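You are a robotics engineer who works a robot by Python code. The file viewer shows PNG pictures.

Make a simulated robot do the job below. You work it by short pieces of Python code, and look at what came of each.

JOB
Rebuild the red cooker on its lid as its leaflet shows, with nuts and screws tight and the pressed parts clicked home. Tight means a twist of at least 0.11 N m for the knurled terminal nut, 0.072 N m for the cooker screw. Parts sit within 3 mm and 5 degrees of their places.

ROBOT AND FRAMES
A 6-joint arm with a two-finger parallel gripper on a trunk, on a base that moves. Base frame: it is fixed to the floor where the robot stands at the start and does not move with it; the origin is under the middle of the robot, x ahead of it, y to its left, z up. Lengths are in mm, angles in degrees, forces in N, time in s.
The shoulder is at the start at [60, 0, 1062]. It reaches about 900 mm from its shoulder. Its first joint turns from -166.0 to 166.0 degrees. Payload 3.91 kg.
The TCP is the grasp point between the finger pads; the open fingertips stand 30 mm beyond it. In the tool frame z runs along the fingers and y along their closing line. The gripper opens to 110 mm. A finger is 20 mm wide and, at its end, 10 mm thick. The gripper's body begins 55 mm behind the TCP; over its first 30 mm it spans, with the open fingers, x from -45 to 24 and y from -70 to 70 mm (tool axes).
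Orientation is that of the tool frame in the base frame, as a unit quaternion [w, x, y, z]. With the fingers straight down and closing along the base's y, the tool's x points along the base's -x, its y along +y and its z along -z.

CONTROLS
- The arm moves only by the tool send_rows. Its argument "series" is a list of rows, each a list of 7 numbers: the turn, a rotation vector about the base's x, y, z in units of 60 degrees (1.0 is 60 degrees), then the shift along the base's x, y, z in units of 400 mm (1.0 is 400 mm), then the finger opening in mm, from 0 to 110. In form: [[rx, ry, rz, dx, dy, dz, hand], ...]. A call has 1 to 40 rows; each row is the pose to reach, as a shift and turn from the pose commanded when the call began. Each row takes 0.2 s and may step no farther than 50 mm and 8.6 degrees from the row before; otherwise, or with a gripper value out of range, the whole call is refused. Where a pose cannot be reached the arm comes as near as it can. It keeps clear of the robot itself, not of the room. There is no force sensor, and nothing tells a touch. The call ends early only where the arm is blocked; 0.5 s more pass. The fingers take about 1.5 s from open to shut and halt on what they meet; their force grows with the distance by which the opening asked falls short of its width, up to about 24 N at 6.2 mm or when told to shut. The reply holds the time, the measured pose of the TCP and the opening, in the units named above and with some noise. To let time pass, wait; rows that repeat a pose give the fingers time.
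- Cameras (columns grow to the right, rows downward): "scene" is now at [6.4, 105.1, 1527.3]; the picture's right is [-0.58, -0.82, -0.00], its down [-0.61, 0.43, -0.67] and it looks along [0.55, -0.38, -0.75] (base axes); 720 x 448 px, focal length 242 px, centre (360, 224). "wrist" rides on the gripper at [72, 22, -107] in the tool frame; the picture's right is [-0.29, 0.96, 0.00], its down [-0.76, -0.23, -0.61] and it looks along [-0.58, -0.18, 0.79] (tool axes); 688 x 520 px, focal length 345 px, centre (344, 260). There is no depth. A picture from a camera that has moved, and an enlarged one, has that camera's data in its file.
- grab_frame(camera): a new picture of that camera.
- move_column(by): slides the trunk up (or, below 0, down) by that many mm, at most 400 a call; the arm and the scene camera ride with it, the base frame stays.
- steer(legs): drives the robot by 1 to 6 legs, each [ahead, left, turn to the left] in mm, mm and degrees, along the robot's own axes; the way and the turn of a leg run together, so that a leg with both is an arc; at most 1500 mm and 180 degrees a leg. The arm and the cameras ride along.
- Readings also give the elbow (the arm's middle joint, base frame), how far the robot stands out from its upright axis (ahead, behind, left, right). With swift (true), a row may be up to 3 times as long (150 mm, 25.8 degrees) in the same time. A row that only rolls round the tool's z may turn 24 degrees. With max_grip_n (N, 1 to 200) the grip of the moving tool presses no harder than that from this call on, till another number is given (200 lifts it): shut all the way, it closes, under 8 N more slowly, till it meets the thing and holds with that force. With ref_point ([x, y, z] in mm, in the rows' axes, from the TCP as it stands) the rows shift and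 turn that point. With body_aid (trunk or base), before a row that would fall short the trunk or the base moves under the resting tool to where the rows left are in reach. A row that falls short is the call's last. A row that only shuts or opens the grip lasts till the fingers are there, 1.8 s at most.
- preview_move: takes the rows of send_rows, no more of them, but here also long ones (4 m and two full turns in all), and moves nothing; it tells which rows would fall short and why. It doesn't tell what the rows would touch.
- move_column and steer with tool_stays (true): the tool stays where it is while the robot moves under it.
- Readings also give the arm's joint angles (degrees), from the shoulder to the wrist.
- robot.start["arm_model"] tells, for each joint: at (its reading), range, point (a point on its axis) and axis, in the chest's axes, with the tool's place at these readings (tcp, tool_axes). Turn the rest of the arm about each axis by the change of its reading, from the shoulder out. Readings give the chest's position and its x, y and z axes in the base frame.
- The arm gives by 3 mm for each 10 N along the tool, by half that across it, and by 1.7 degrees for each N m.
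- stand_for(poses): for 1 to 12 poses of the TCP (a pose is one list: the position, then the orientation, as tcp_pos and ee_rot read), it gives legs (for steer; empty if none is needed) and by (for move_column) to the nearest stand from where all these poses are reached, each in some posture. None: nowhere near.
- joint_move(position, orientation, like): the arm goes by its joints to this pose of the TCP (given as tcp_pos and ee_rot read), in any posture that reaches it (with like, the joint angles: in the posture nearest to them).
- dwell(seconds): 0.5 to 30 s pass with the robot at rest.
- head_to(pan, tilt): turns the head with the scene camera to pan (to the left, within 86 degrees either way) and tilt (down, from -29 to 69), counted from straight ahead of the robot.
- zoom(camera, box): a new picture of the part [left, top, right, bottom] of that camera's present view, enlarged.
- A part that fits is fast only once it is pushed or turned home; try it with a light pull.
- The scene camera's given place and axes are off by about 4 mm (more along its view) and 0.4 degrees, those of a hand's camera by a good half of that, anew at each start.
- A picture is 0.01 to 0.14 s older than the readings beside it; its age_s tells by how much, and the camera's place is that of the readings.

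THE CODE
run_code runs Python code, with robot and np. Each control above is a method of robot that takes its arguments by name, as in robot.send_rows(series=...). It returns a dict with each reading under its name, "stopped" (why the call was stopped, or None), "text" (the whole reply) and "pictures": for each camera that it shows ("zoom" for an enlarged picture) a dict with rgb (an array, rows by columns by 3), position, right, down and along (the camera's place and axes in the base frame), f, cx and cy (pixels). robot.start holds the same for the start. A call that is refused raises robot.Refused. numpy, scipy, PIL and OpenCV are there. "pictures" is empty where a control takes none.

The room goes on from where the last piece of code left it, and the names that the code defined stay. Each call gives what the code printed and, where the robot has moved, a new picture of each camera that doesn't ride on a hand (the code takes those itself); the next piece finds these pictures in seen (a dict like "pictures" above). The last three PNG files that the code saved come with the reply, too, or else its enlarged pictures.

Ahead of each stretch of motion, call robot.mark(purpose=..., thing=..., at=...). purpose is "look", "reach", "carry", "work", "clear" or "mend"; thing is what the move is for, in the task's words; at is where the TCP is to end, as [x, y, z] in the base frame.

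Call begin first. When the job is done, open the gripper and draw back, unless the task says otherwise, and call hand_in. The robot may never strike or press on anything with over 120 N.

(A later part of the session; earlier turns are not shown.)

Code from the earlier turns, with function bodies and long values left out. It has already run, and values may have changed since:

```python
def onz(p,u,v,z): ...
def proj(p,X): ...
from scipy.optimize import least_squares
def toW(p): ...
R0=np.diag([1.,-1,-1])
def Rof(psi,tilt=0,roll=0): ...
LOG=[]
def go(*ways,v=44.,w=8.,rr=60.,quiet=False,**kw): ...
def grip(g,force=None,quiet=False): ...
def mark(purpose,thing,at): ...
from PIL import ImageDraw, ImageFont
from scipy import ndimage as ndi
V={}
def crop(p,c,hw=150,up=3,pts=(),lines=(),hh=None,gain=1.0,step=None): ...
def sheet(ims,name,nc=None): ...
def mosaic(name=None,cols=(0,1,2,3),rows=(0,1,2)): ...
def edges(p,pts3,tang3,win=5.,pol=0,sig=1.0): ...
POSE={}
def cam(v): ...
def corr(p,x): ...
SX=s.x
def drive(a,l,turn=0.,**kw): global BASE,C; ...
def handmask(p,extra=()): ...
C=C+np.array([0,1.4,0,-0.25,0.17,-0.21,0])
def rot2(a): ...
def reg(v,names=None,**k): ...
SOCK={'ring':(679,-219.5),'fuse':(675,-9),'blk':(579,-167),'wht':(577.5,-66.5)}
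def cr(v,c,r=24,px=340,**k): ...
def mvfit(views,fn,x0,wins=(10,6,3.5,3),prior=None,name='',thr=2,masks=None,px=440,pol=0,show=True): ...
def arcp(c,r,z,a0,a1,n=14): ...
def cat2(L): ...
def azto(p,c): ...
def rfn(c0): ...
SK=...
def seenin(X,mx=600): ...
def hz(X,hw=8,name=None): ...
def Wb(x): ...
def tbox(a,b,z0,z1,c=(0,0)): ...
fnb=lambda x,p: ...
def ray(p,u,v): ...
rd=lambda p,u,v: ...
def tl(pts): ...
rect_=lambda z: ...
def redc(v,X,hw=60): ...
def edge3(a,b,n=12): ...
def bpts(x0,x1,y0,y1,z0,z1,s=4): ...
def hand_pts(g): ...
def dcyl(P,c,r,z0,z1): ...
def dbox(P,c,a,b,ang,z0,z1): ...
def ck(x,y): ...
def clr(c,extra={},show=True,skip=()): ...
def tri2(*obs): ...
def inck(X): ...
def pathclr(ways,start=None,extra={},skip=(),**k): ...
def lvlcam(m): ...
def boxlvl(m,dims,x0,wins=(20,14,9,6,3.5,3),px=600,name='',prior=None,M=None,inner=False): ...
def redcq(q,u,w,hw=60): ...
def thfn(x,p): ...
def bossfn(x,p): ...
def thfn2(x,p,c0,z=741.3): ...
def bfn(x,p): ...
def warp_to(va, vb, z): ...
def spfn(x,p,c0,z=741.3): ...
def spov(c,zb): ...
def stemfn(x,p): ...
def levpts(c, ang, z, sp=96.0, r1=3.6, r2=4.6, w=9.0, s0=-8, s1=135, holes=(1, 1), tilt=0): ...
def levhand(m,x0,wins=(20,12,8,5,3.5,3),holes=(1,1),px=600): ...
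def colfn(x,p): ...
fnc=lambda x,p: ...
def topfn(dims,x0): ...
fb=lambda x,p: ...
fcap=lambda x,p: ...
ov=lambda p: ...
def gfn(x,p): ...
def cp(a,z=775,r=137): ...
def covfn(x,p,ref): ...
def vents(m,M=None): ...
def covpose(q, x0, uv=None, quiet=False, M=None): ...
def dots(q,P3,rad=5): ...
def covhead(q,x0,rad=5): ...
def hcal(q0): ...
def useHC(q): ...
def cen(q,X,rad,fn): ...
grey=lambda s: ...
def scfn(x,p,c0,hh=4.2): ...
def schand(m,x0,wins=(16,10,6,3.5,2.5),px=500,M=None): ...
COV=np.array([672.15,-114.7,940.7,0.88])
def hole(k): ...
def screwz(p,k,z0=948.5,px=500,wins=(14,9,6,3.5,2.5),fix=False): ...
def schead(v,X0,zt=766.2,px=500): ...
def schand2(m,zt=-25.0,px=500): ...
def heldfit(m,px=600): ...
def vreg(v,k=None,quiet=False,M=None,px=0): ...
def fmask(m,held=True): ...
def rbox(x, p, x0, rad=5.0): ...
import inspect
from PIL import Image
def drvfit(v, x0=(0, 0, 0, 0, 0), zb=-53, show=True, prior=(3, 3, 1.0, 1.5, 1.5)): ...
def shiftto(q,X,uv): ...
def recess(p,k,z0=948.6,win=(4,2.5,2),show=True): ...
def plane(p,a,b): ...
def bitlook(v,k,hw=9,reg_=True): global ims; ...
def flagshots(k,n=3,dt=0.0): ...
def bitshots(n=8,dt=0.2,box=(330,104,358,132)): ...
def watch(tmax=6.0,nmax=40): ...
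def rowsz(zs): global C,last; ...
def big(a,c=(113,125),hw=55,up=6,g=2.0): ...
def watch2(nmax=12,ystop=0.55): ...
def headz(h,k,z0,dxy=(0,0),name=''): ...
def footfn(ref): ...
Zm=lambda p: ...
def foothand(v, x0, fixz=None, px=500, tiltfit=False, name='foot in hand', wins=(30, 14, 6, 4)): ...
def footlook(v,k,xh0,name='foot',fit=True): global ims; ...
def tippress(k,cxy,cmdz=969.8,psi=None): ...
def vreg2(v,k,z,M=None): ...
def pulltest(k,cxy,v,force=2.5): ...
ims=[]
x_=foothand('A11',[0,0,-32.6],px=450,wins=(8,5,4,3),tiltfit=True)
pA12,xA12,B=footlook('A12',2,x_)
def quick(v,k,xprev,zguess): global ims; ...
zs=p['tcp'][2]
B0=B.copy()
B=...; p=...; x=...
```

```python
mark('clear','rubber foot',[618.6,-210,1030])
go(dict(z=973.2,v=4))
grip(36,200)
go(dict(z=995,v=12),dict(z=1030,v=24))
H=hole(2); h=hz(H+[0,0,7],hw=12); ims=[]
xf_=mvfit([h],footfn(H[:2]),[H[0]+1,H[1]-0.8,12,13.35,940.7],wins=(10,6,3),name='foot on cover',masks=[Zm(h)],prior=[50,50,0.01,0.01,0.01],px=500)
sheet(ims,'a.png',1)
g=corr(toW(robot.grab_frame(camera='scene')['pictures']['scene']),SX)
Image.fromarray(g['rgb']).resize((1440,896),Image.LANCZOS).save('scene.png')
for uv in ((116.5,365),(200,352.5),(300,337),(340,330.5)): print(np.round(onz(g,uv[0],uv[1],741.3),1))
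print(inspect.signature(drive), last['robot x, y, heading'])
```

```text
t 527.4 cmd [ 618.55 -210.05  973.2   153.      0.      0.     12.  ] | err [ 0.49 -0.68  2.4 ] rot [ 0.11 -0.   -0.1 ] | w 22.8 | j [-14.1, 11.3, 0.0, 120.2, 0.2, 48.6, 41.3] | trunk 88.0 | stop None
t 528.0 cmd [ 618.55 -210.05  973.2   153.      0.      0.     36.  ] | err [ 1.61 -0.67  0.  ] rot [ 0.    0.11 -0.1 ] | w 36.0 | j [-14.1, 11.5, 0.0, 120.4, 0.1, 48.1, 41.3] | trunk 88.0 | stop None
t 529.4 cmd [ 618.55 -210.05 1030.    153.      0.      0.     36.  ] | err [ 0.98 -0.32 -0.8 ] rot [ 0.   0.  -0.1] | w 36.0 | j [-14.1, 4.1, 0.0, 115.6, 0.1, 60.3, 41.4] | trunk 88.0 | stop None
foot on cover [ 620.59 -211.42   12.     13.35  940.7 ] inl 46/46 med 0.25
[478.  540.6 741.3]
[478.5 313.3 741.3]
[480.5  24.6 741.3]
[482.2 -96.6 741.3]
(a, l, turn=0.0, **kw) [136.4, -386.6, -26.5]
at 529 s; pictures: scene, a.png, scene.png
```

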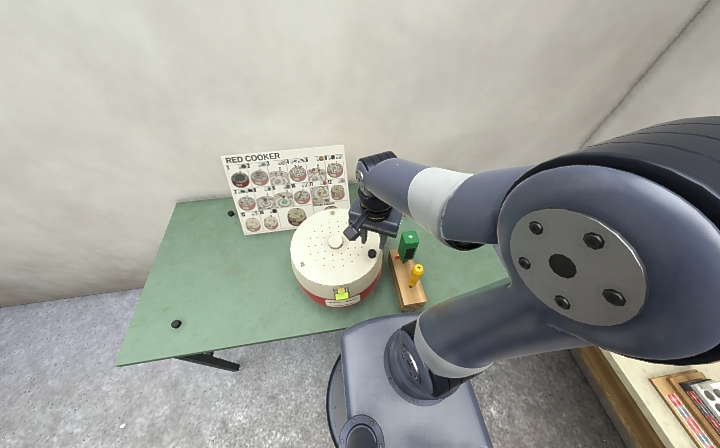

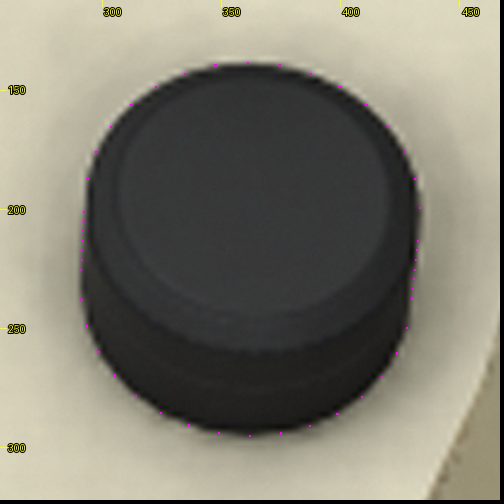

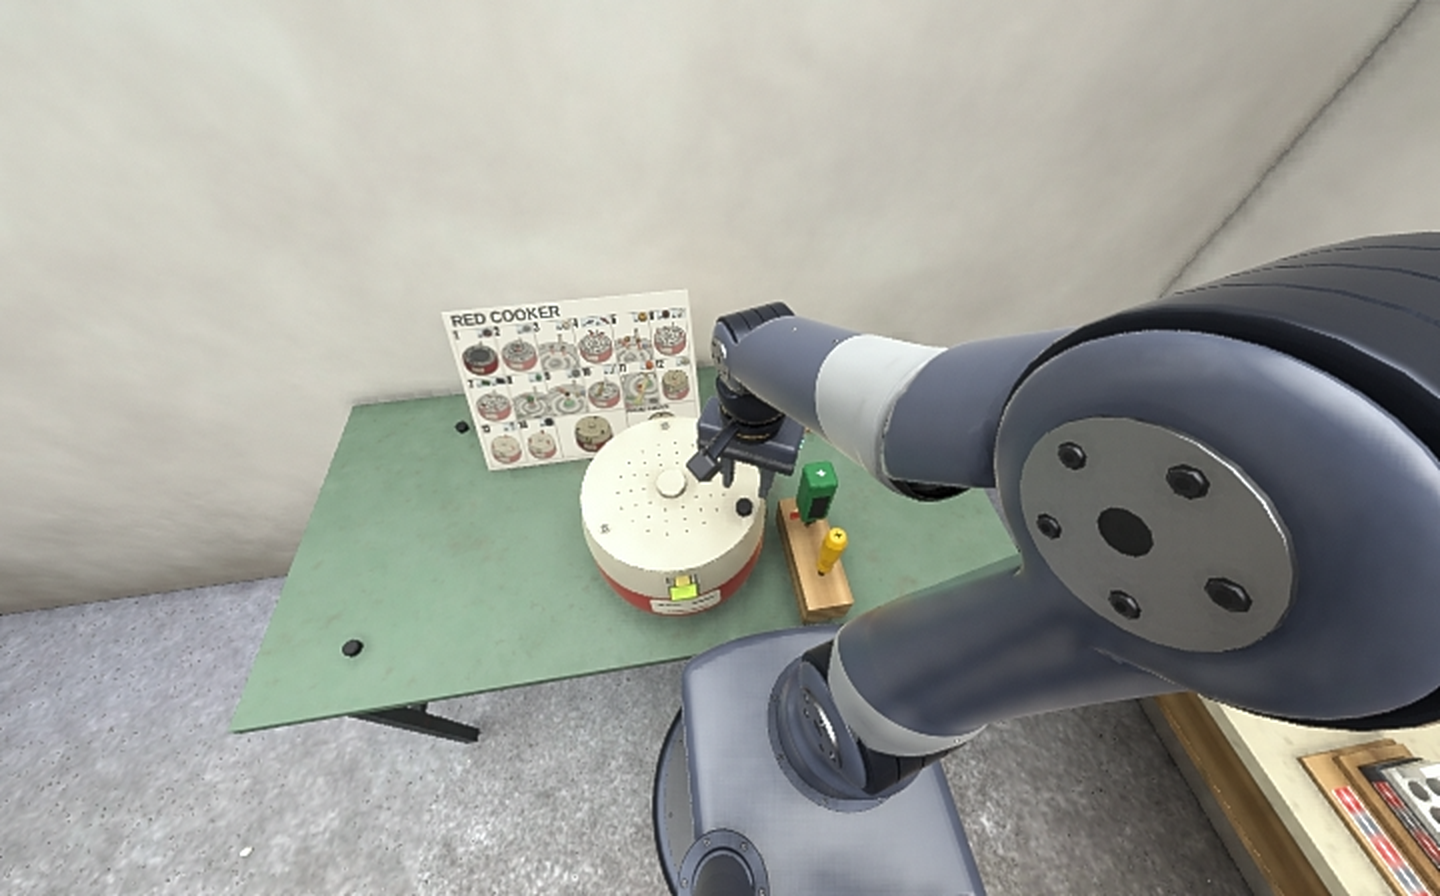

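```python
for e in LOG[-8:]: print(e[5],np.round(e[0][:3],1),np.round(e[1],2),'dz %.1f'%(e[1][2]-e[0][2]),e[4])
mosaic('A17'); p=vreg('A17',k=2); ims=[]
xw_=mvfit([p],footfn(H[:2]),[H[0],H[1],11.96,13.35,940.7],wins=(10,6,3),name='foot (wrist)',masks=[handmask(V['A17'])],prior=[50,50,0.01,0.01,50],px=500)
xw2=mvfit([p],footfn(H[:2]),[618.9,-210.78,11.96,13.35,940.7],wins=(10,6,3),name='foot (wrist, xy fixed)',masks=[handmask(V['A17'])],prior=[0.001,0.001,0.01,0.01,50],px=500,show=False)
h=hz([650,-160,945],hw=24)
xc=covhead(h,[COV[0]+1,COV[1]-0.7,COV[2],COV[3]])
xf_=mvfit([h],footfn(H[:2]),[H[0]+1,H[1]-0.8,12,13.35,940.7],wins=(6,4,3),name='foot on cover',masks=[Zm(h)],prior=[50,50,0.01,0.01,0.01],px=500)
sheet(ims,'a.png',2)
```

```text
523.6 [ 619.2 -210.5  979.3] [ 620.25 -211.35  979.3 ] dz 0.0 [-13.9, 10.5, 0.0, 120.0, 0.3, 49.5, 41.1]
525.1 [ 618.6 -210.   966.8] [ 618.86 -210.37  974.  ] dz 7.2 [-14.2, 11.4, 0.0, 120.5, 0.1, 47.9, 41.4]
526.0 [ 618.6 -210.   974.1] [ 618.95 -210.33  974.  ] dz -0.1 [-14.3, 11.2, 0.0, 120.5, 0.1, 48.1, 41.6]
526.4 [ 618.6 -210.   975. ] [ 618.95 -210.33  974.  ] dz -1.0 [-14.3, 11.2, 0.0, 120.6, 0.0, 48.1, 41.7]
526.8 [ 618.6 -210.   975.9] [ 619.04 -210.28  974.  ] dz -1.9 [-14.3, 11.3, 0.0, 120.5, 0.1, 48.2, 41.6]
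527.4 [ 618.6 -210.   973.2] [ 619.04 -210.73  975.6 ] dz 2.4 [-14.1, 11.3, 0.0, 120.2, 0.2, 48.6, 41.3]
528.0 [ 618.6 -210.   973.2] [ 620.16 -210.72  973.2 ] dz 0.0 [-14.1, 11.5, 0.0, 120.4, 0.1, 48.1, 41.3]
529.4 [ 618.6 -210.  1030. ] [ 619.53 -210.37 1029.2 ] dz -0.8 [-14.1, 4.1, 0.0, 115.6, 0.1, 60.3, 41.4]
A17 tcp [ 619.25 -210.82 1029.17] true-cmd [ 0.7  -0.77 -0.83] rot [-0.  -0.   0.1] vents 27 collar 11 1.56 rim 59 0.77
foot (wrist) [ 619.08 -210.64   11.96   13.35  941.6 ] inl 46/46 med 0.13
foot (wrist, xy fixed) [ 618.9  -210.78   11.96   13.35  941.63] inl 28/46 med 1.48
code209:19: RuntimeWarning: Mean of empty slice.
  print('cover(head)',np.round(x,2),'z fixed',np.round(s2.x,2),'n',k.sum(),'rms %.2f'%np.sqrt((s.fun**2).mean())); return x
numpy/_core/_methods.py:144: RuntimeWarning: invalid value encountered in scalar divide
  ret = ret.dtype.type(ret / rcount)
cover(head) [ 673.15 -115.4   940.7     0.88] z fixed [ 673.15 -115.4     0.88] n 0 rms nan
foot on cover [ 620.59 -211.38   12.     13.35  940.7 ] inl 46/46 med 0.24
at 529 s; pictures: a.png
```

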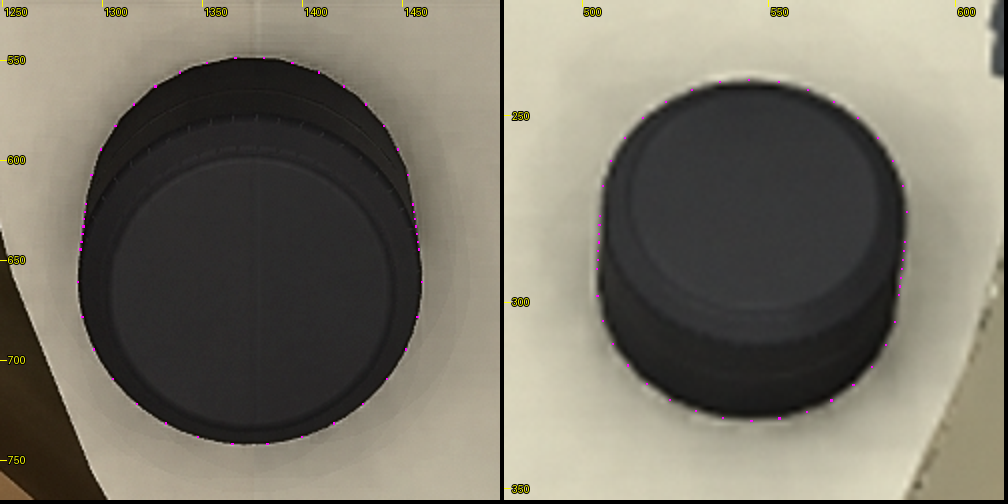

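```python
m=V['A17']; Rc=Rof(*m['C'][3:6]); hull=np.array([R0@Rc.T@(np.array([618.9+14*np.cos(t),-210.8+14*np.sin(t),z_])-m['C'][:3]) for t in np.linspace(0,6.28,24) for z_ in (939,957)])
p=vreg('A17',k=2,M=handmask(m,[hull])); ims=[]
xw_=mvfit([p],footfn(H[:2]),[H[0],H[1],11.96,13.35,940.7],wins=(10,6,3),name='foot (wrist)',masks=[handmask(V['A17'])],prior=[50,50,0.01,0.01,50],px=500,show=False)
def headrel(h,name):
    Z=[Zm(h)]; a=azto(h,H)
    xb=mvfit([h],lambda x,p: cat2([arcp(x[:2],11.96,940.7,a-55,a+35,24)]),[H[0]+1.3,H[1]-0.7],wins=(10,6,3,2),masks=Z,name=name+' foot bottom edge',px=400,prior=[50,50])
    X,T=arcp(COV[:2],127.45,940.7,0,359,720); q=proj(h,X); k=(q[:,0]>5)&(q[:,0]<715)&(q[:,1]>300)&(q[:,1]<443)
    e,nn,st=edges(h,X[k],T[k],12,0); r=[np.hypot(*(onz(h,u,v,940.7)[:2]-COV[:2])) for u,v in e]; print('   rim radius',np.round(np.median(r),2),len(r))
hn=hz(H+[0,0,12],hw=14)
for v in ('A5','A9'): headrel(V[v]['head'],v)
headrel(hn,'now')
sheet(ims,'a.png',3)
sheet([Image.fromarray(V['A9']['head']['rgb']),Image.fromarray(hn['rgb'])],'b.png',2)
```

```text
A17 tcp [ 619.27 -210.82 1029.21] true-cmd [ 0.72 -0.77 -0.79] rot [-0.01  0.01  0.1 ] vents 27 collar 0 0.00 rim 59 0.77
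foot (wrist) [ 619.08 -210.64   11.96   13.35  941.64] inl 46/46 med 0.05
A5 foot bottom edge [ 619.71 -211.37] inl 24/24 med 0.24
   rim radius 127.67 27
A9 foot bottom edge [ 619.79 -211.5 ] inl 24/24 med 0.24
   rim radius 127.76 27
now foot bottom edge [ 620.54 -211.45] inl 24/24 med 0.13
   rim radius 127.65 27
at 529 s; pictures: a.png, b.png
```

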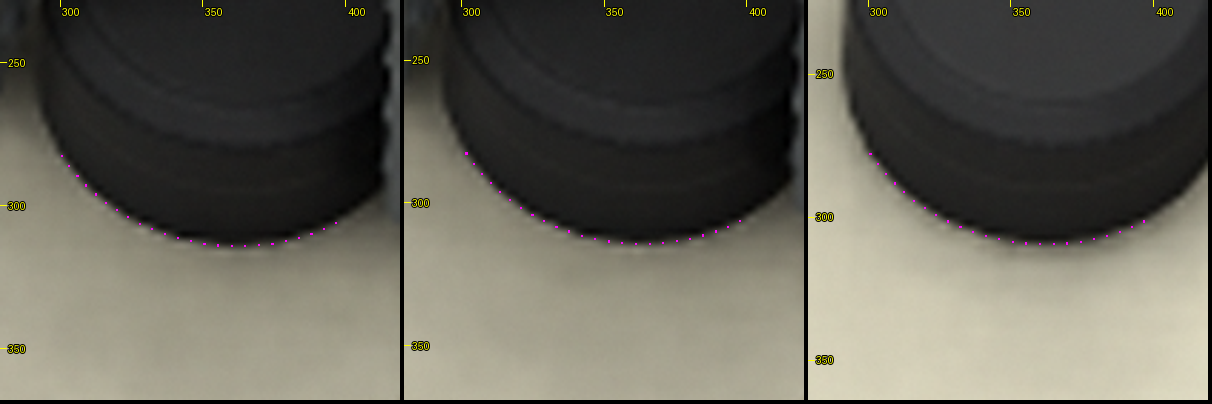

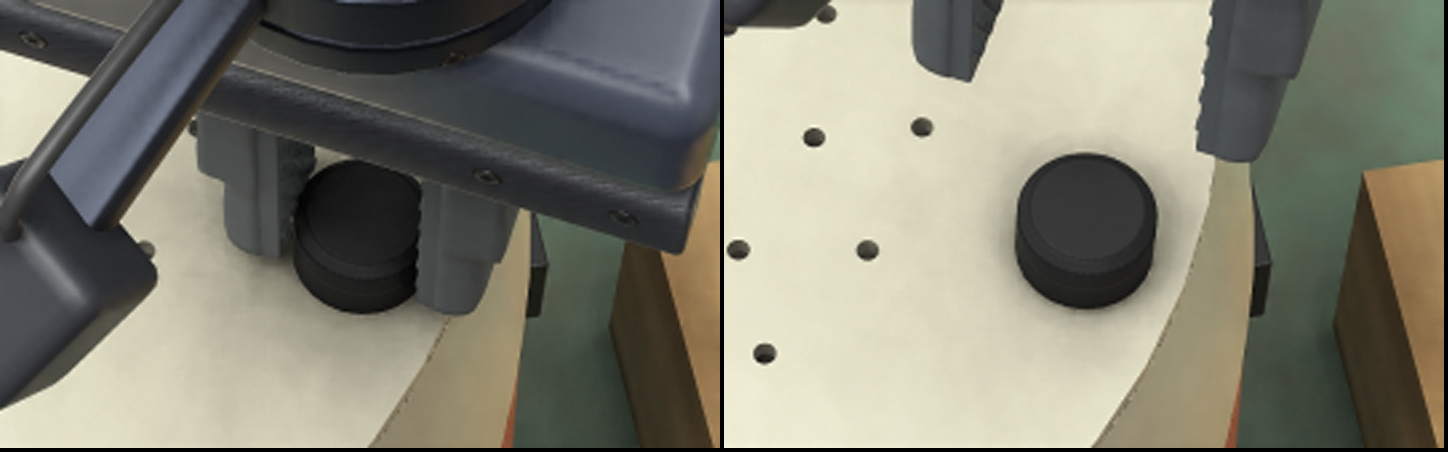

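```python
for v in V:
    c=V[v]['C']; print(v,np.round(c,1).tolist(),end=' | ')
print(); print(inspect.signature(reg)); print(SK if 'SK' in globals() else None); print(SOCK)
for n_ in ('xfu','xbl','xsw','xbr','xf2','xf','xb','xw','xbo','xc0','dims'): print(n_,globals().get(n_))
```

```text
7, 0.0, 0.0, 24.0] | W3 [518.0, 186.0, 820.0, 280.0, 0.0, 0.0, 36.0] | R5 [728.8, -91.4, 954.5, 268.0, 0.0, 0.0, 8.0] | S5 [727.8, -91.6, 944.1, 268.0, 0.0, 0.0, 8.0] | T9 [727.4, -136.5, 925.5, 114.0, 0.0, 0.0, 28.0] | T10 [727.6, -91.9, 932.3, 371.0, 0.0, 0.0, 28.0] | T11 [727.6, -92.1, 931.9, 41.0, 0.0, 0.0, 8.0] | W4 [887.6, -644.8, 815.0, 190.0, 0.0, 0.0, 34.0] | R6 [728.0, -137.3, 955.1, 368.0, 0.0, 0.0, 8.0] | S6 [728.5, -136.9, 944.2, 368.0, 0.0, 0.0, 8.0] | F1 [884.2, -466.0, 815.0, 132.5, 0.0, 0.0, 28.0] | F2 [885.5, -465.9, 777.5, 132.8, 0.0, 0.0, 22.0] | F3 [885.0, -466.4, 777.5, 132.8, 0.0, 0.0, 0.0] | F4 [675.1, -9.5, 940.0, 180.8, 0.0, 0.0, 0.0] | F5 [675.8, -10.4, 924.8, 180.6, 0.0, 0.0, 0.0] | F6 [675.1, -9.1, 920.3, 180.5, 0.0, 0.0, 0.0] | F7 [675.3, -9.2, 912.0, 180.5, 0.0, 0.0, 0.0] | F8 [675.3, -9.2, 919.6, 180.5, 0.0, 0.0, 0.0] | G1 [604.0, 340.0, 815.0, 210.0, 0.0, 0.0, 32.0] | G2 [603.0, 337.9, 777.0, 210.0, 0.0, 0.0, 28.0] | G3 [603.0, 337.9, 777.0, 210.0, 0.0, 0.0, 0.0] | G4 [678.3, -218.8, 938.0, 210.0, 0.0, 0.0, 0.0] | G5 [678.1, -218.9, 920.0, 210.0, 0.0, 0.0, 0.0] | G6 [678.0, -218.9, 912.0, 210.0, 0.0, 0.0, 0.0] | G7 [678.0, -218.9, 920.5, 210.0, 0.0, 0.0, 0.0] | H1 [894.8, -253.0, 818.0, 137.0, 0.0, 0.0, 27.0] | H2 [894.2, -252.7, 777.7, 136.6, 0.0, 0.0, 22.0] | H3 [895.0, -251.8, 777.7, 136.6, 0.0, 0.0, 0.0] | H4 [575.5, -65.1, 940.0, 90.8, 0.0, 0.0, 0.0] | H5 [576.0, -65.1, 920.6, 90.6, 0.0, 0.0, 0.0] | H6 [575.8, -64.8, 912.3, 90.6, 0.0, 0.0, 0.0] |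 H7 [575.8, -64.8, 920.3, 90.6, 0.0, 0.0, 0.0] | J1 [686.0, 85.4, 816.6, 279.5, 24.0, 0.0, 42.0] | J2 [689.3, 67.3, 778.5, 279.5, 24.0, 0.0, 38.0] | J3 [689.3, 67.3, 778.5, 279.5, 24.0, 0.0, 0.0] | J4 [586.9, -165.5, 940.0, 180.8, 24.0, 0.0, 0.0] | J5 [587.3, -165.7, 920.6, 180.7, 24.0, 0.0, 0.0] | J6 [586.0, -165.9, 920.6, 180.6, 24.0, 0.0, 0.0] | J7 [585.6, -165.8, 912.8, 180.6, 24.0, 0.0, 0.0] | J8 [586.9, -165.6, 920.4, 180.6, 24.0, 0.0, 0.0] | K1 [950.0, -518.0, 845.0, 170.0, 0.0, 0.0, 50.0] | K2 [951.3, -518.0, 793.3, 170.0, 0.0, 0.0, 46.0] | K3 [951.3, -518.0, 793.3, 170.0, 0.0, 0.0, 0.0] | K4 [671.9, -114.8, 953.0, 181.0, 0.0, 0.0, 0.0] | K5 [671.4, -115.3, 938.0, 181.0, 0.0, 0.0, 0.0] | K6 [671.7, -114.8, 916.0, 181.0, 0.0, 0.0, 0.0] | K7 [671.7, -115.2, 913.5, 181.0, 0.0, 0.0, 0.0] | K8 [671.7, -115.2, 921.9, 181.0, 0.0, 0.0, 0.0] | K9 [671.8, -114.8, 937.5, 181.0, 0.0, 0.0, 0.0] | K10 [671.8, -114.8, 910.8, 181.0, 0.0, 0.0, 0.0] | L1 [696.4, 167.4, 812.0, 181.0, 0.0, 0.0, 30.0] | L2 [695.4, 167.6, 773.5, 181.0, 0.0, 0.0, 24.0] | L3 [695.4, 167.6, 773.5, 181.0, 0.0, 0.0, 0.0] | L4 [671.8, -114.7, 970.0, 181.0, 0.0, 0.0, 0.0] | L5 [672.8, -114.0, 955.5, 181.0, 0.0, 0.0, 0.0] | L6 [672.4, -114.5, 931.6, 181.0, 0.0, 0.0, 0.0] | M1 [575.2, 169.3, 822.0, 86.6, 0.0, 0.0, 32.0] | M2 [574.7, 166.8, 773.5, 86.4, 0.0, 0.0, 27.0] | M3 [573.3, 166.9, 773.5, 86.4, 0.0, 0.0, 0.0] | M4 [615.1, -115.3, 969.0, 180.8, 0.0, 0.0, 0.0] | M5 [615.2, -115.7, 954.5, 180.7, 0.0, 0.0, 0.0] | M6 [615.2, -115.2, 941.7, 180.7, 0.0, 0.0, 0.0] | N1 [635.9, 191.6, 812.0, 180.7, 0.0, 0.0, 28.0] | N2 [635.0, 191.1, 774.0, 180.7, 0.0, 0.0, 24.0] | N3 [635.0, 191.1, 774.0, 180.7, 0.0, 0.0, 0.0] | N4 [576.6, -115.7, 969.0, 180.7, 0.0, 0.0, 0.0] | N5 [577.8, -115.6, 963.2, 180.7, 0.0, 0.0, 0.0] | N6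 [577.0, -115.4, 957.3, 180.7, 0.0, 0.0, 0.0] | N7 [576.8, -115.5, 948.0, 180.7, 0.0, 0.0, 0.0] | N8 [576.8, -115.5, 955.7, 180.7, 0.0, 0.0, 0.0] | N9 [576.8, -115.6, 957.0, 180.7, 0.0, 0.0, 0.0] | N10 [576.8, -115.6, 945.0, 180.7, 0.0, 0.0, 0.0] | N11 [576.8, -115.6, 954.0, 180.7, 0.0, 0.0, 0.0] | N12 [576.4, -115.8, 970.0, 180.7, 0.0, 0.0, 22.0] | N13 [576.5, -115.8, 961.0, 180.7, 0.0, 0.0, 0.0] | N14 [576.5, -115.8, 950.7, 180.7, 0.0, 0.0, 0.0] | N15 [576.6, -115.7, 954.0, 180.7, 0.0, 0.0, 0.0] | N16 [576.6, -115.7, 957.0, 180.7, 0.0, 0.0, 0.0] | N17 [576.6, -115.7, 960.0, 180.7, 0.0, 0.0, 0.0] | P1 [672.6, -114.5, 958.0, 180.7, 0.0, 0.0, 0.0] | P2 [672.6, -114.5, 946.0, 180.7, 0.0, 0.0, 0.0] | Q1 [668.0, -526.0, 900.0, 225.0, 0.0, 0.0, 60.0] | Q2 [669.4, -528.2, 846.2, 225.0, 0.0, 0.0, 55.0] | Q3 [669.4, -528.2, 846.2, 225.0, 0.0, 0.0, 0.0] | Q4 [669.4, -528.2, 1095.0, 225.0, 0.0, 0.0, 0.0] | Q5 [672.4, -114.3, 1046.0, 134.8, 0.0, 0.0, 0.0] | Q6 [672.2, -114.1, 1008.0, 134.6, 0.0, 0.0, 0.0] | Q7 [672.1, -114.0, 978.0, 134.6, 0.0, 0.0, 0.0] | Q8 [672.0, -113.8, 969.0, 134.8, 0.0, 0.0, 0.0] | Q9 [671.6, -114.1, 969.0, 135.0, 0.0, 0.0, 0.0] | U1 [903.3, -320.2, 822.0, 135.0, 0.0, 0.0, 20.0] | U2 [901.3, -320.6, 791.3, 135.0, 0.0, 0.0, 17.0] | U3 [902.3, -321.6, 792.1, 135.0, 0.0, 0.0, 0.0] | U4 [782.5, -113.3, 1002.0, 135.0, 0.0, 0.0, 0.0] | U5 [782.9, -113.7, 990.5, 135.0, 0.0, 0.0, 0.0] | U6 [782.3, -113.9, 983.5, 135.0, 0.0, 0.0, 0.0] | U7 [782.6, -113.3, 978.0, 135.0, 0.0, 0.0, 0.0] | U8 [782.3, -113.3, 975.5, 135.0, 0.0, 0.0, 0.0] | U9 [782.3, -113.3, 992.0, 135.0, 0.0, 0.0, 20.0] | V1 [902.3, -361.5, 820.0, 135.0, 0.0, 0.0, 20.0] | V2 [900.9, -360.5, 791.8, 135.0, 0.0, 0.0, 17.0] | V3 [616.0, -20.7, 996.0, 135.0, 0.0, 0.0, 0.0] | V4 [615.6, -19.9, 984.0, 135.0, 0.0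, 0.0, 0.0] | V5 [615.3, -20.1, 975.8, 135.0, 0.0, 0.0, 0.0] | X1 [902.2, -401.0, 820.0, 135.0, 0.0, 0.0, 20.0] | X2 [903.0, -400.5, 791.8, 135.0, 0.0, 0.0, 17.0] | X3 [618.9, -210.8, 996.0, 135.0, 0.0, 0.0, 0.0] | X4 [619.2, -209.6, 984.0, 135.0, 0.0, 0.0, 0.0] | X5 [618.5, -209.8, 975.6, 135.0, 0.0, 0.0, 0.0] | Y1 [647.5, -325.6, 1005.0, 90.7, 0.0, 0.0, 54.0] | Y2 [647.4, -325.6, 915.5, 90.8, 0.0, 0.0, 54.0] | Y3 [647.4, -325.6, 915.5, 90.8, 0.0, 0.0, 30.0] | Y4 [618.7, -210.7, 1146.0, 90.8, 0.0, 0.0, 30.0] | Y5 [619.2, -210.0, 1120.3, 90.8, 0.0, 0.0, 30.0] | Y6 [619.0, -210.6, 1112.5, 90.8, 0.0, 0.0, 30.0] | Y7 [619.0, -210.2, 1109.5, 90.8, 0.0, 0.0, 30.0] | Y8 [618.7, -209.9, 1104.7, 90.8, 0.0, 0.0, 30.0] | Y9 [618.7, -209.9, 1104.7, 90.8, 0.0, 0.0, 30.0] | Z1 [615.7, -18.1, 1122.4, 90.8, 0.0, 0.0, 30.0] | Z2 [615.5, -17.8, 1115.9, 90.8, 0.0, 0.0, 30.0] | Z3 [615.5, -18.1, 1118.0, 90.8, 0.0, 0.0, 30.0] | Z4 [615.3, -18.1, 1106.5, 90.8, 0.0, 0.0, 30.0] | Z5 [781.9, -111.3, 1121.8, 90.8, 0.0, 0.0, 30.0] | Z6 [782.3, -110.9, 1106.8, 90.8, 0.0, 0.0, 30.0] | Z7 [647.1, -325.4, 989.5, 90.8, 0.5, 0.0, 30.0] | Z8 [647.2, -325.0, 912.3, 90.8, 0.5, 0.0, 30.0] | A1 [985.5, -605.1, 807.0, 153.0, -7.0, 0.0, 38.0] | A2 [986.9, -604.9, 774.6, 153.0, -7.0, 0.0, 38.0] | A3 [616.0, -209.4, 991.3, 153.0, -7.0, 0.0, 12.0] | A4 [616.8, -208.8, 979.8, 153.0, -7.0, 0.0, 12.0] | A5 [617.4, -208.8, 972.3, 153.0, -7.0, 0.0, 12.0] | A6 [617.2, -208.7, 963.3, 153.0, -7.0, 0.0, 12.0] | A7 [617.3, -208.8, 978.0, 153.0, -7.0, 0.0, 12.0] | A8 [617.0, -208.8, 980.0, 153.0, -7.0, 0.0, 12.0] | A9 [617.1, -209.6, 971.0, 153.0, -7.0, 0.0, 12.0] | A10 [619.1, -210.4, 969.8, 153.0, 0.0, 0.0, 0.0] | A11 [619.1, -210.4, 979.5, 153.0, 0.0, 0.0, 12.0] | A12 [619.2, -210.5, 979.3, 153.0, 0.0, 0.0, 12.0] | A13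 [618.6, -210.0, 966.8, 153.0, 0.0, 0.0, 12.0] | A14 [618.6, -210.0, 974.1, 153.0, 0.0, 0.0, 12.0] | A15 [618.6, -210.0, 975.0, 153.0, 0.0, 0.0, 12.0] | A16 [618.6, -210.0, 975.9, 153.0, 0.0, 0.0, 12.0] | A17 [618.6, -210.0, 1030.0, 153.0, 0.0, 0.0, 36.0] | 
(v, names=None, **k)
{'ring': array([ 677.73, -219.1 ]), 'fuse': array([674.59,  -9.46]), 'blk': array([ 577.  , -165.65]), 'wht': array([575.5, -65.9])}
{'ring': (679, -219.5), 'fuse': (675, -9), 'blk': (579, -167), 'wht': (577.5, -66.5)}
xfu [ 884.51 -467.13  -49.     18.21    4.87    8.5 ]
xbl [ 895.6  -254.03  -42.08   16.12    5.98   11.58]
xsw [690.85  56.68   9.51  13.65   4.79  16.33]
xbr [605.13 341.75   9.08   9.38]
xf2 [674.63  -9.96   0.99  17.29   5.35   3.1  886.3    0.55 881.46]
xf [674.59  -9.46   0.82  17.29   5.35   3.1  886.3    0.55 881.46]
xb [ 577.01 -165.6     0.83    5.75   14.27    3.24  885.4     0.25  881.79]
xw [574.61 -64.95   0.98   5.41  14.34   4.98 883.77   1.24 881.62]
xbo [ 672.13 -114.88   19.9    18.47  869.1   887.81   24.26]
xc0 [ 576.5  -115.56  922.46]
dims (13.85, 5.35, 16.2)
at 529 s; pictures: none, as the robot has not moved
```

```python
print([v for v in POSE])
order=list(V.keys())
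PARTS={'fuse':(np.array([674.6,-9.5,888]),'F7','F8'),'ring':(np.array([677.7,-219.1,888]),'G6','G7'),'wht':(np.array([575.5,-65.5,888]),'H6','H7'),'blk':(np.array([577,-165.65,888]),'J7','J8')}
LATE={}
for n_,(X,a,b) in PARTS.items():
    s=[(v,d) for v,d in seenin(X,330) if order.index(v)>order.index(b) and order.index(v)<order.index('Q1')]
    LATE[n_]=[v for v,d in s]; print(n_,s)
```

```text
['A', 'B', 'G', 'H', 'I', 'J', 'K', 'L', 'M', 'R', 'S', 'N', 'T', 'R2', 'S2', 'T2', 'T3', 'R3', 'S3', 'T4', 'T5', 'T6', 'T7', 'R4', 'S4', 'T8', 'R5', 'S5', 'T10', 'T11', 'R6', 'S6', 'T9', 'F4', 'F5', 'F6', 'F7', 'F8', 'G4', 'G5', 'G6', 'G7', 'H4', 'H5', 'H6', 'H7', 'J4', 'J5', 'J6', 'J7', 'J8', 'K4', 'K5', 'K6', 'K7', 'K8', 'K9', 'K10', 'L4', 'L5', 'L6', 'M4', 'M5', 'M6', 'N4', 'N5', 'N6', 'N7', 'N8', 'N9', 'N10', 'N11', 'N12', 'N13', 'N14', 'N15', 'N16', 'N17', 'P1', 'P2']
fuse [('K6', 180), ('K7', 180), ('K10', 180), ('K8', 181), ('L6', 191), ('K9', 194), ('K5', 196), ('K4', 207), ('L5', 208), ('P2', 210), ('P1', 212), ('L4', 221), ('M6', 227), ('M5', 235), ('M4', 246), ('N5', 265), ('N13', 265), ('N14', 265), ('N4', 270), ('N12', 270)]
ring [('K6', 203), ('K7', 203), ('K10', 203), ('K8', 204), ('L6', 213), ('K9', 215), ('K5', 216), ('K4', 228), ('L5', 229), ('P2', 230), ('P1', 232), ('L4', 240), ('M6', 247), ('M5', 253), ('M4', 265)]
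wht [('M6', 170), ('J7', 177), ('J8', 177), ('J6', 180), ('J5', 181), ('M5', 181), ('N10', 188), ('N7', 190), ('N15', 190), ('N11', 191), ('N16', 192), ('N8', 193), ('N6', 194), ('N9', 194), ('M4', 195), ('N17', 195), ('J4', 196), ('N5', 200), ('N13', 200), ('N14', 200), ('N4', 205), ('N12', 206)]
blk [('M6', 182), ('M5', 191), ('N10', 199), ('N7', 201), ('N11', 202), ('N15', 202), ('N6', 204), ('N8', 204), ('N9', 204), ('N16', 204), ('M4', 206), ('N17', 206), ('N5', 210), ('N14', 210), ('N13', 211), ('N4', 215), ('N12', 217)]
at 529 s; pictures: none, as the robot has not moved
```

```python
SEL={'fuse':['F7','F8','K7','K9','P2','M6'],'ring':['G6','G7','K7','K9','P2','M6'],'wht':['H6','H7','J7','M6','N12','N17'],'blk':['J7','J8','M6','M4','N12','N17']}
ims=[]
for n_,vs_ in SEL.items():
    for v in vs_:
        cr(v,PARTS[n_][0],r=22,px=320,gain=1.2); ImageDraw.Draw(ims[-1]).text((150,300),v,fill=(255,0,0))
sheet(ims,'a.png',6)
```

```text
at 529 s; pictures: a.png
```

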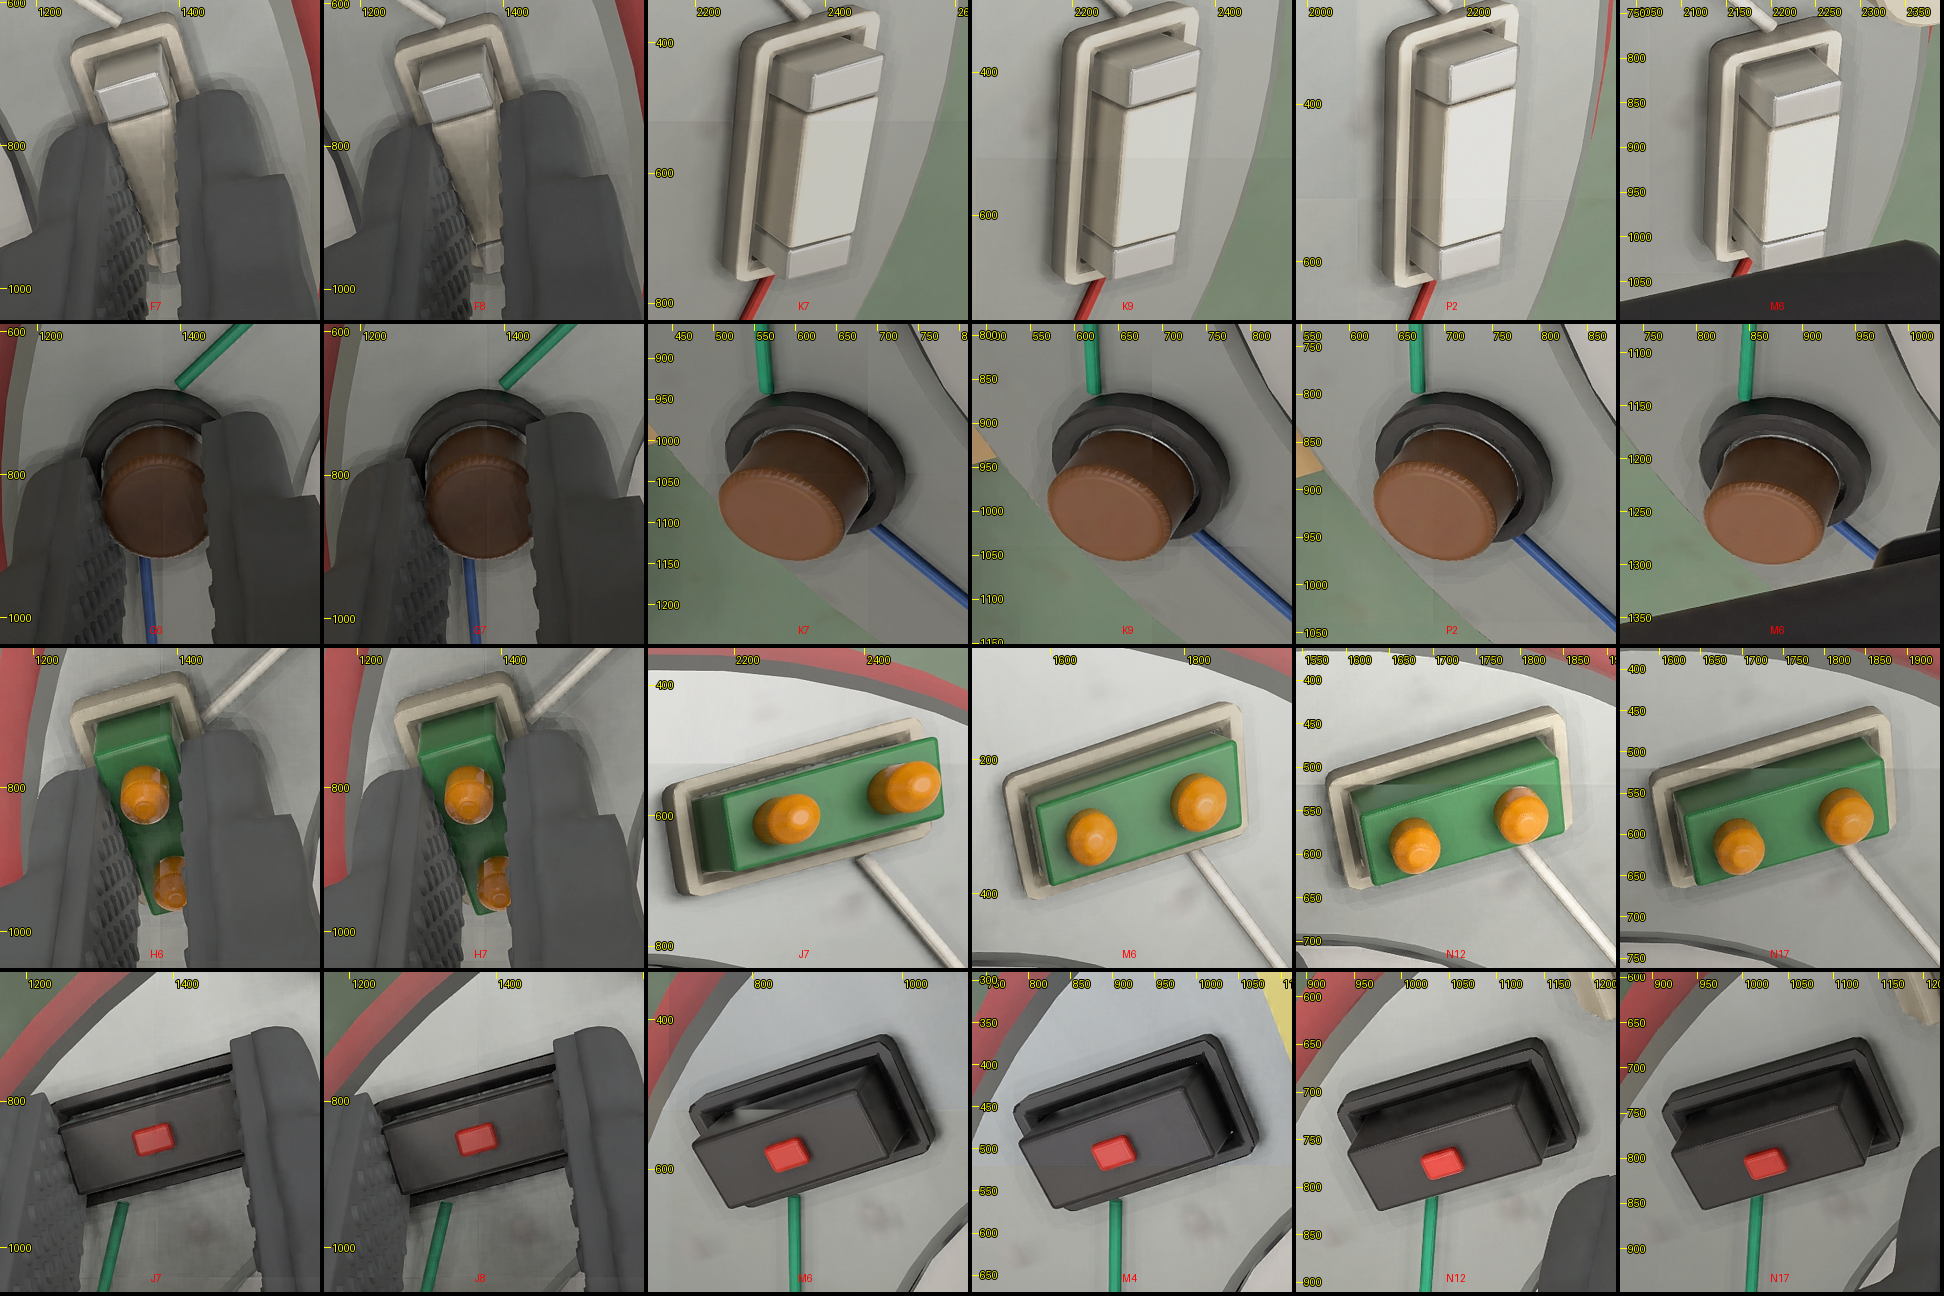

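```python
def rect(c,a,b,ang,z,n=8,inset=1.0,sides=(0,1,2,3)):
    R=rot2(ang); X=[];T=[]
    for s in sides:
        for t in np.linspace(-1,1,n):
            if s<2: q=np.array([(1,-1)[s]*a,t*(b-inset)]); d=np.array([0,1.])
            else: q=np.array([t*(a-inset),(1,-1)[s-2]*b]); d=np.array([1.,0])
            X.append(np.r_[c+R@q,z]); T.append(np.r_[R@d,0])
    return np.array(X),np.array(T)
def tagged(vs_,pressed):
    ps=[]
    for v in vs_: p=dict(cam(v)); p['pr']=v in pressed; ps.append(p)
    return ps,[handmask(V[v]) for v in vs_]
# switch: centre of the red button
def redc2(v,X):
    p=cam(v); q=proj(p,X).astype(int); a=p['rgb'][q[1]-70:q[1]+70,q[0]-70:q[0]+70].astype(float)
    k=(a[...,0]>1.7*a[...,1])&(a[...,0]>90); lab,n=ndi.label(k); j=1+np.argmax(ndi.sum(k,lab,range(1,n+1))); yy,xx=np.nonzero(lab==j)
    return np.array([xx.mean()+q[0]-70,yy.mean()+q[1]-70])
vs_=['J7','J8','M6','M5','M4','N12','N17','N10','N6']; uv={v:redc2(v,np.array([577,-165.65,897.5])) for v in vs_}
s=least_squares(lambda y:np.concatenate([proj(cam(v),np.array([y[0],y[1],y[2] if v[0]=='J' else y[3]]))-uv[v] for v in vs_]),[577,-165.6,897,897]); print('switch button xy, z pressed, z later',np.round(s.x,2),'rms',np.round(np.sqrt((s.fun**2).mean()),2))
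ims=[]
ps,Ms=tagged(['G6','G7','K7','K9','P2','M6','M4'],('G6','G7'))
def fnr(x,p):
    a=azto(p,np.array([677.7,-219.1,890])); return cat2([arcp(x[:2],x[4],x[2] if p['pr'] else x[3],a+100,a+260,30)])
xr_=mvfit(ps,fnr,[677.7,-219.1,894,894,9.1],wins=(16,8,4,3),masks=Ms,name='brown xy, z pressed, z later, r',px=270)
print(onz(cam('K7'),572,1040,895), [np.round(tri2((cam('K7'),577,1042),(cam('G6'),1372,850)),1)] if 0 else '')
sheet(ims,'a.png',7)
```

```text
switch button xy, z pressed, z later [ 576.97 -165.78  897.55  898.73] rms 0.22
brown xy, z pressed, z later, r [ 677.58 -219.05  896.2   896.84    8.76] inl 154/164 med 0.28
[ 670.68 -216.74  895.  ]
at 529 s; pictures: a.png
```

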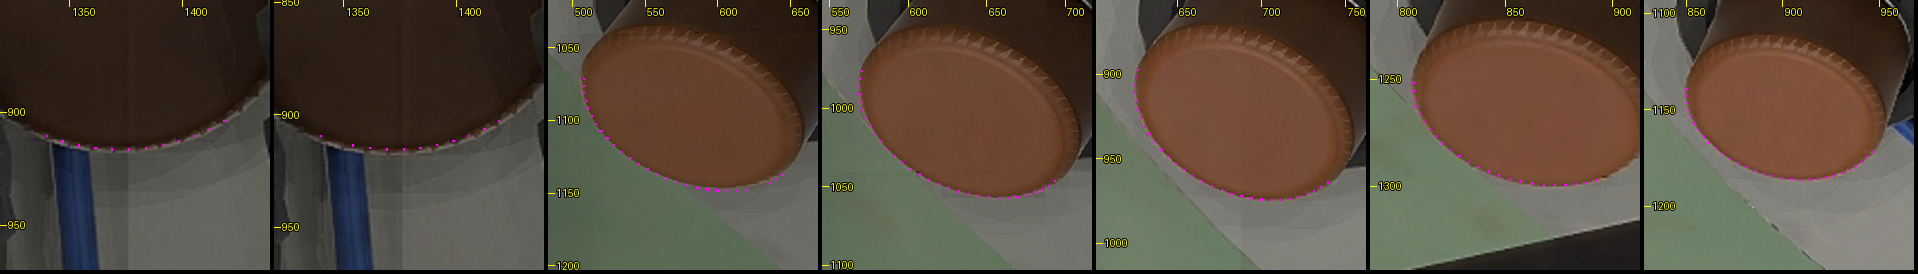

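```python
for v in ('F6','F7','F8','G5','G6','G7','H5','H6','H7','J5','J6','J7','J8','K6','K7','K8','K10','N6','N7','N8','N9','N10','N11','N15','N16','N17'):
    p=cam(v); print(v,np.round(p['tcp'],2),'true-cmd',np.round(p['tcp']-V[v]['C'][:3],2))
ims=[]
ps,Ms=tagged(['F7','F8','K7','K9','P2','M6'],('F7','F8'))
def fnf(x,p):  # top face of the fuse's near metal cap and its long edges
    return rect(x[:2],x[5],x[6],x[4],x[2] if p['pr'] else x[3],n=10,inset=1.3)
for v in ('F7','K7','M6','H6','J7','N12'):
    X=PARTS['fuse' if v in('F7','K7','M6') else 'wht'][0]+[0,0,4]
    cr(v,X,r=19,px=600,gain=1.2)
sheet(ims,'a.png',3)
```

```text
F6 [674.63  -9.67 920.78] true-cmd [-0.47 -0.58  0.48]
F7 [675.14  -9.48 917.89] true-cmd [-0.16 -0.28  5.89]
F8 [675.12  -9.49 918.01] true-cmd [-0.18 -0.29 -1.59]
G5 [ 679.23 -218.89  920.69] true-cmd [1.12 0.02 0.69]
G6 [ 678.53 -218.63  918.7 ] true-cmd [0.53 0.27 6.7 ]
G7 [ 678.58 -218.64  918.84] true-cmd [ 0.58  0.26 -1.66]
H5 [575.83 -64.99 920.93] true-cmd [-0.15  0.12  0.33]
H6 [575.65 -64.54 918.43] true-cmd [-0.1   0.21  6.13]
H7 [575.66 -64.55 918.58] true-cmd [-0.09  0.2  -1.72]
J5 [ 588.91 -165.1   922.95] true-cmd [1.59 0.6  2.35]
J6 [ 586.56 -165.67  921.07] true-cmd [0.56 0.23 0.47]
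J7 [ 586.68 -165.48  918.59] true-cmd [1.08 0.27 5.79]
J8 [ 586.68 -165.45  918.64] true-cmd [-0.22  0.15 -1.76]
K6 [ 671.84 -115.37  920.17] true-cmd [ 0.14 -0.57  4.17]
K7 [ 671.95 -115.36  920.13] true-cmd [ 0.25 -0.16  6.63]
K8 [ 671.62 -115.    921.47] true-cmd [-0.08  0.2  -0.43]
K10 [ 672.66 -114.35  920.  ] true-cmd [0.81 0.5  9.2 ]
N6 [ 576.89 -115.91  957.55] true-cmd [-0.13 -0.53  0.25]
N7 [ 576.83 -115.68  953.97] true-cmd [ 0.03 -0.18  5.97]
N8 [ 576.34 -115.16  956.51] true-cmd [-0.46  0.34  0.85]
N9 [ 576.64 -116.14  957.6 ] true-cmd [-0.11 -0.54  0.6 ]
N10 [ 577.22 -115.73  951.14] true-cmd [ 0.47 -0.13  6.14]
N11 [ 577.49 -115.23  954.84] true-cmd [0.74 0.37 0.84]
N15 [ 577.03 -115.59  954.31] true-cmd [0.43 0.11 0.31]
N16 [ 576.17 -115.61  956.24] true-cmd [-0.43  0.09 -0.76]
N17 [ 576.68 -115.54  959.03] true-cmd [ 0.08  0.16 -0.97]
at 529 s; pictures: a.png
```

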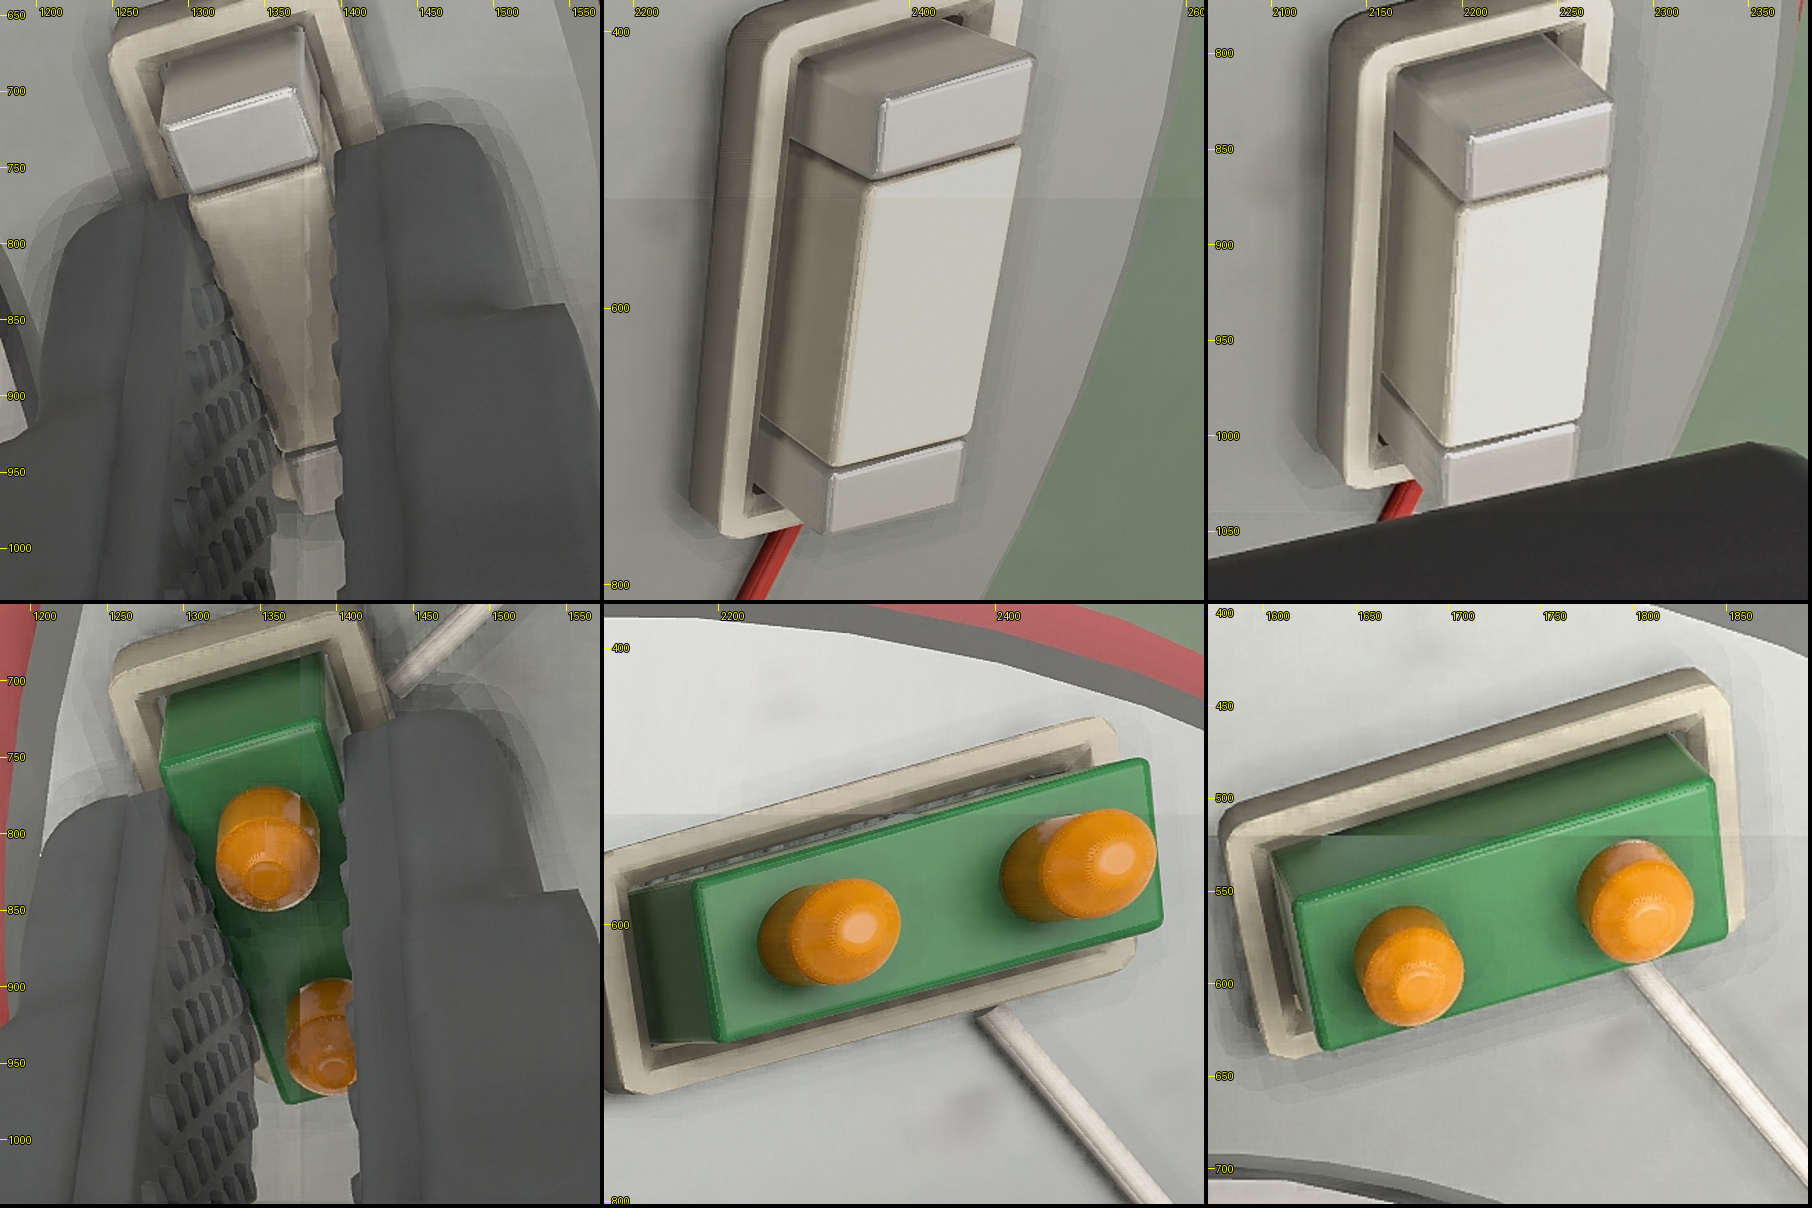

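```python
P1_=tri2((cam('J7'),2489,552.5),(cam('N12'),1806,568)); print(P1_)
P1_=np.array(P1_[0] if isinstance(P1_,tuple) else P1_)[:3]
ims=[]
for v in ('H6','H7','J7','M6','N12','N17'):
    ims.append(crop(cam(v),P1_,hw=40,up=4,step=20,pts=[P1_,P1_-[0,0,1.2]],gain=1.0))
P2_=tri2((cam('K7'),2427,494.5),(cam('M6'),2239,871)); print(P2_)
P2_=np.array(P2_[0] if isinstance(P2_,tuple) else P2_)[:3]
for v in ('F7','F8','K7','K9','P2','M6'):
    ims.append(crop(cam(v),P2_,hw=80,up=2,step=40,pts=[P2_,P2_-[0,0,1.2]],gain=1.0))
sheet(ims,'a.png',6)
```

```text
(array([575.28, -58.26, 903.25]), [1.5, 1.2])
(array([664.39,  -8.9 , 893.21]), [0.6, 0.6])
at 529 s; pictures: a.png
```

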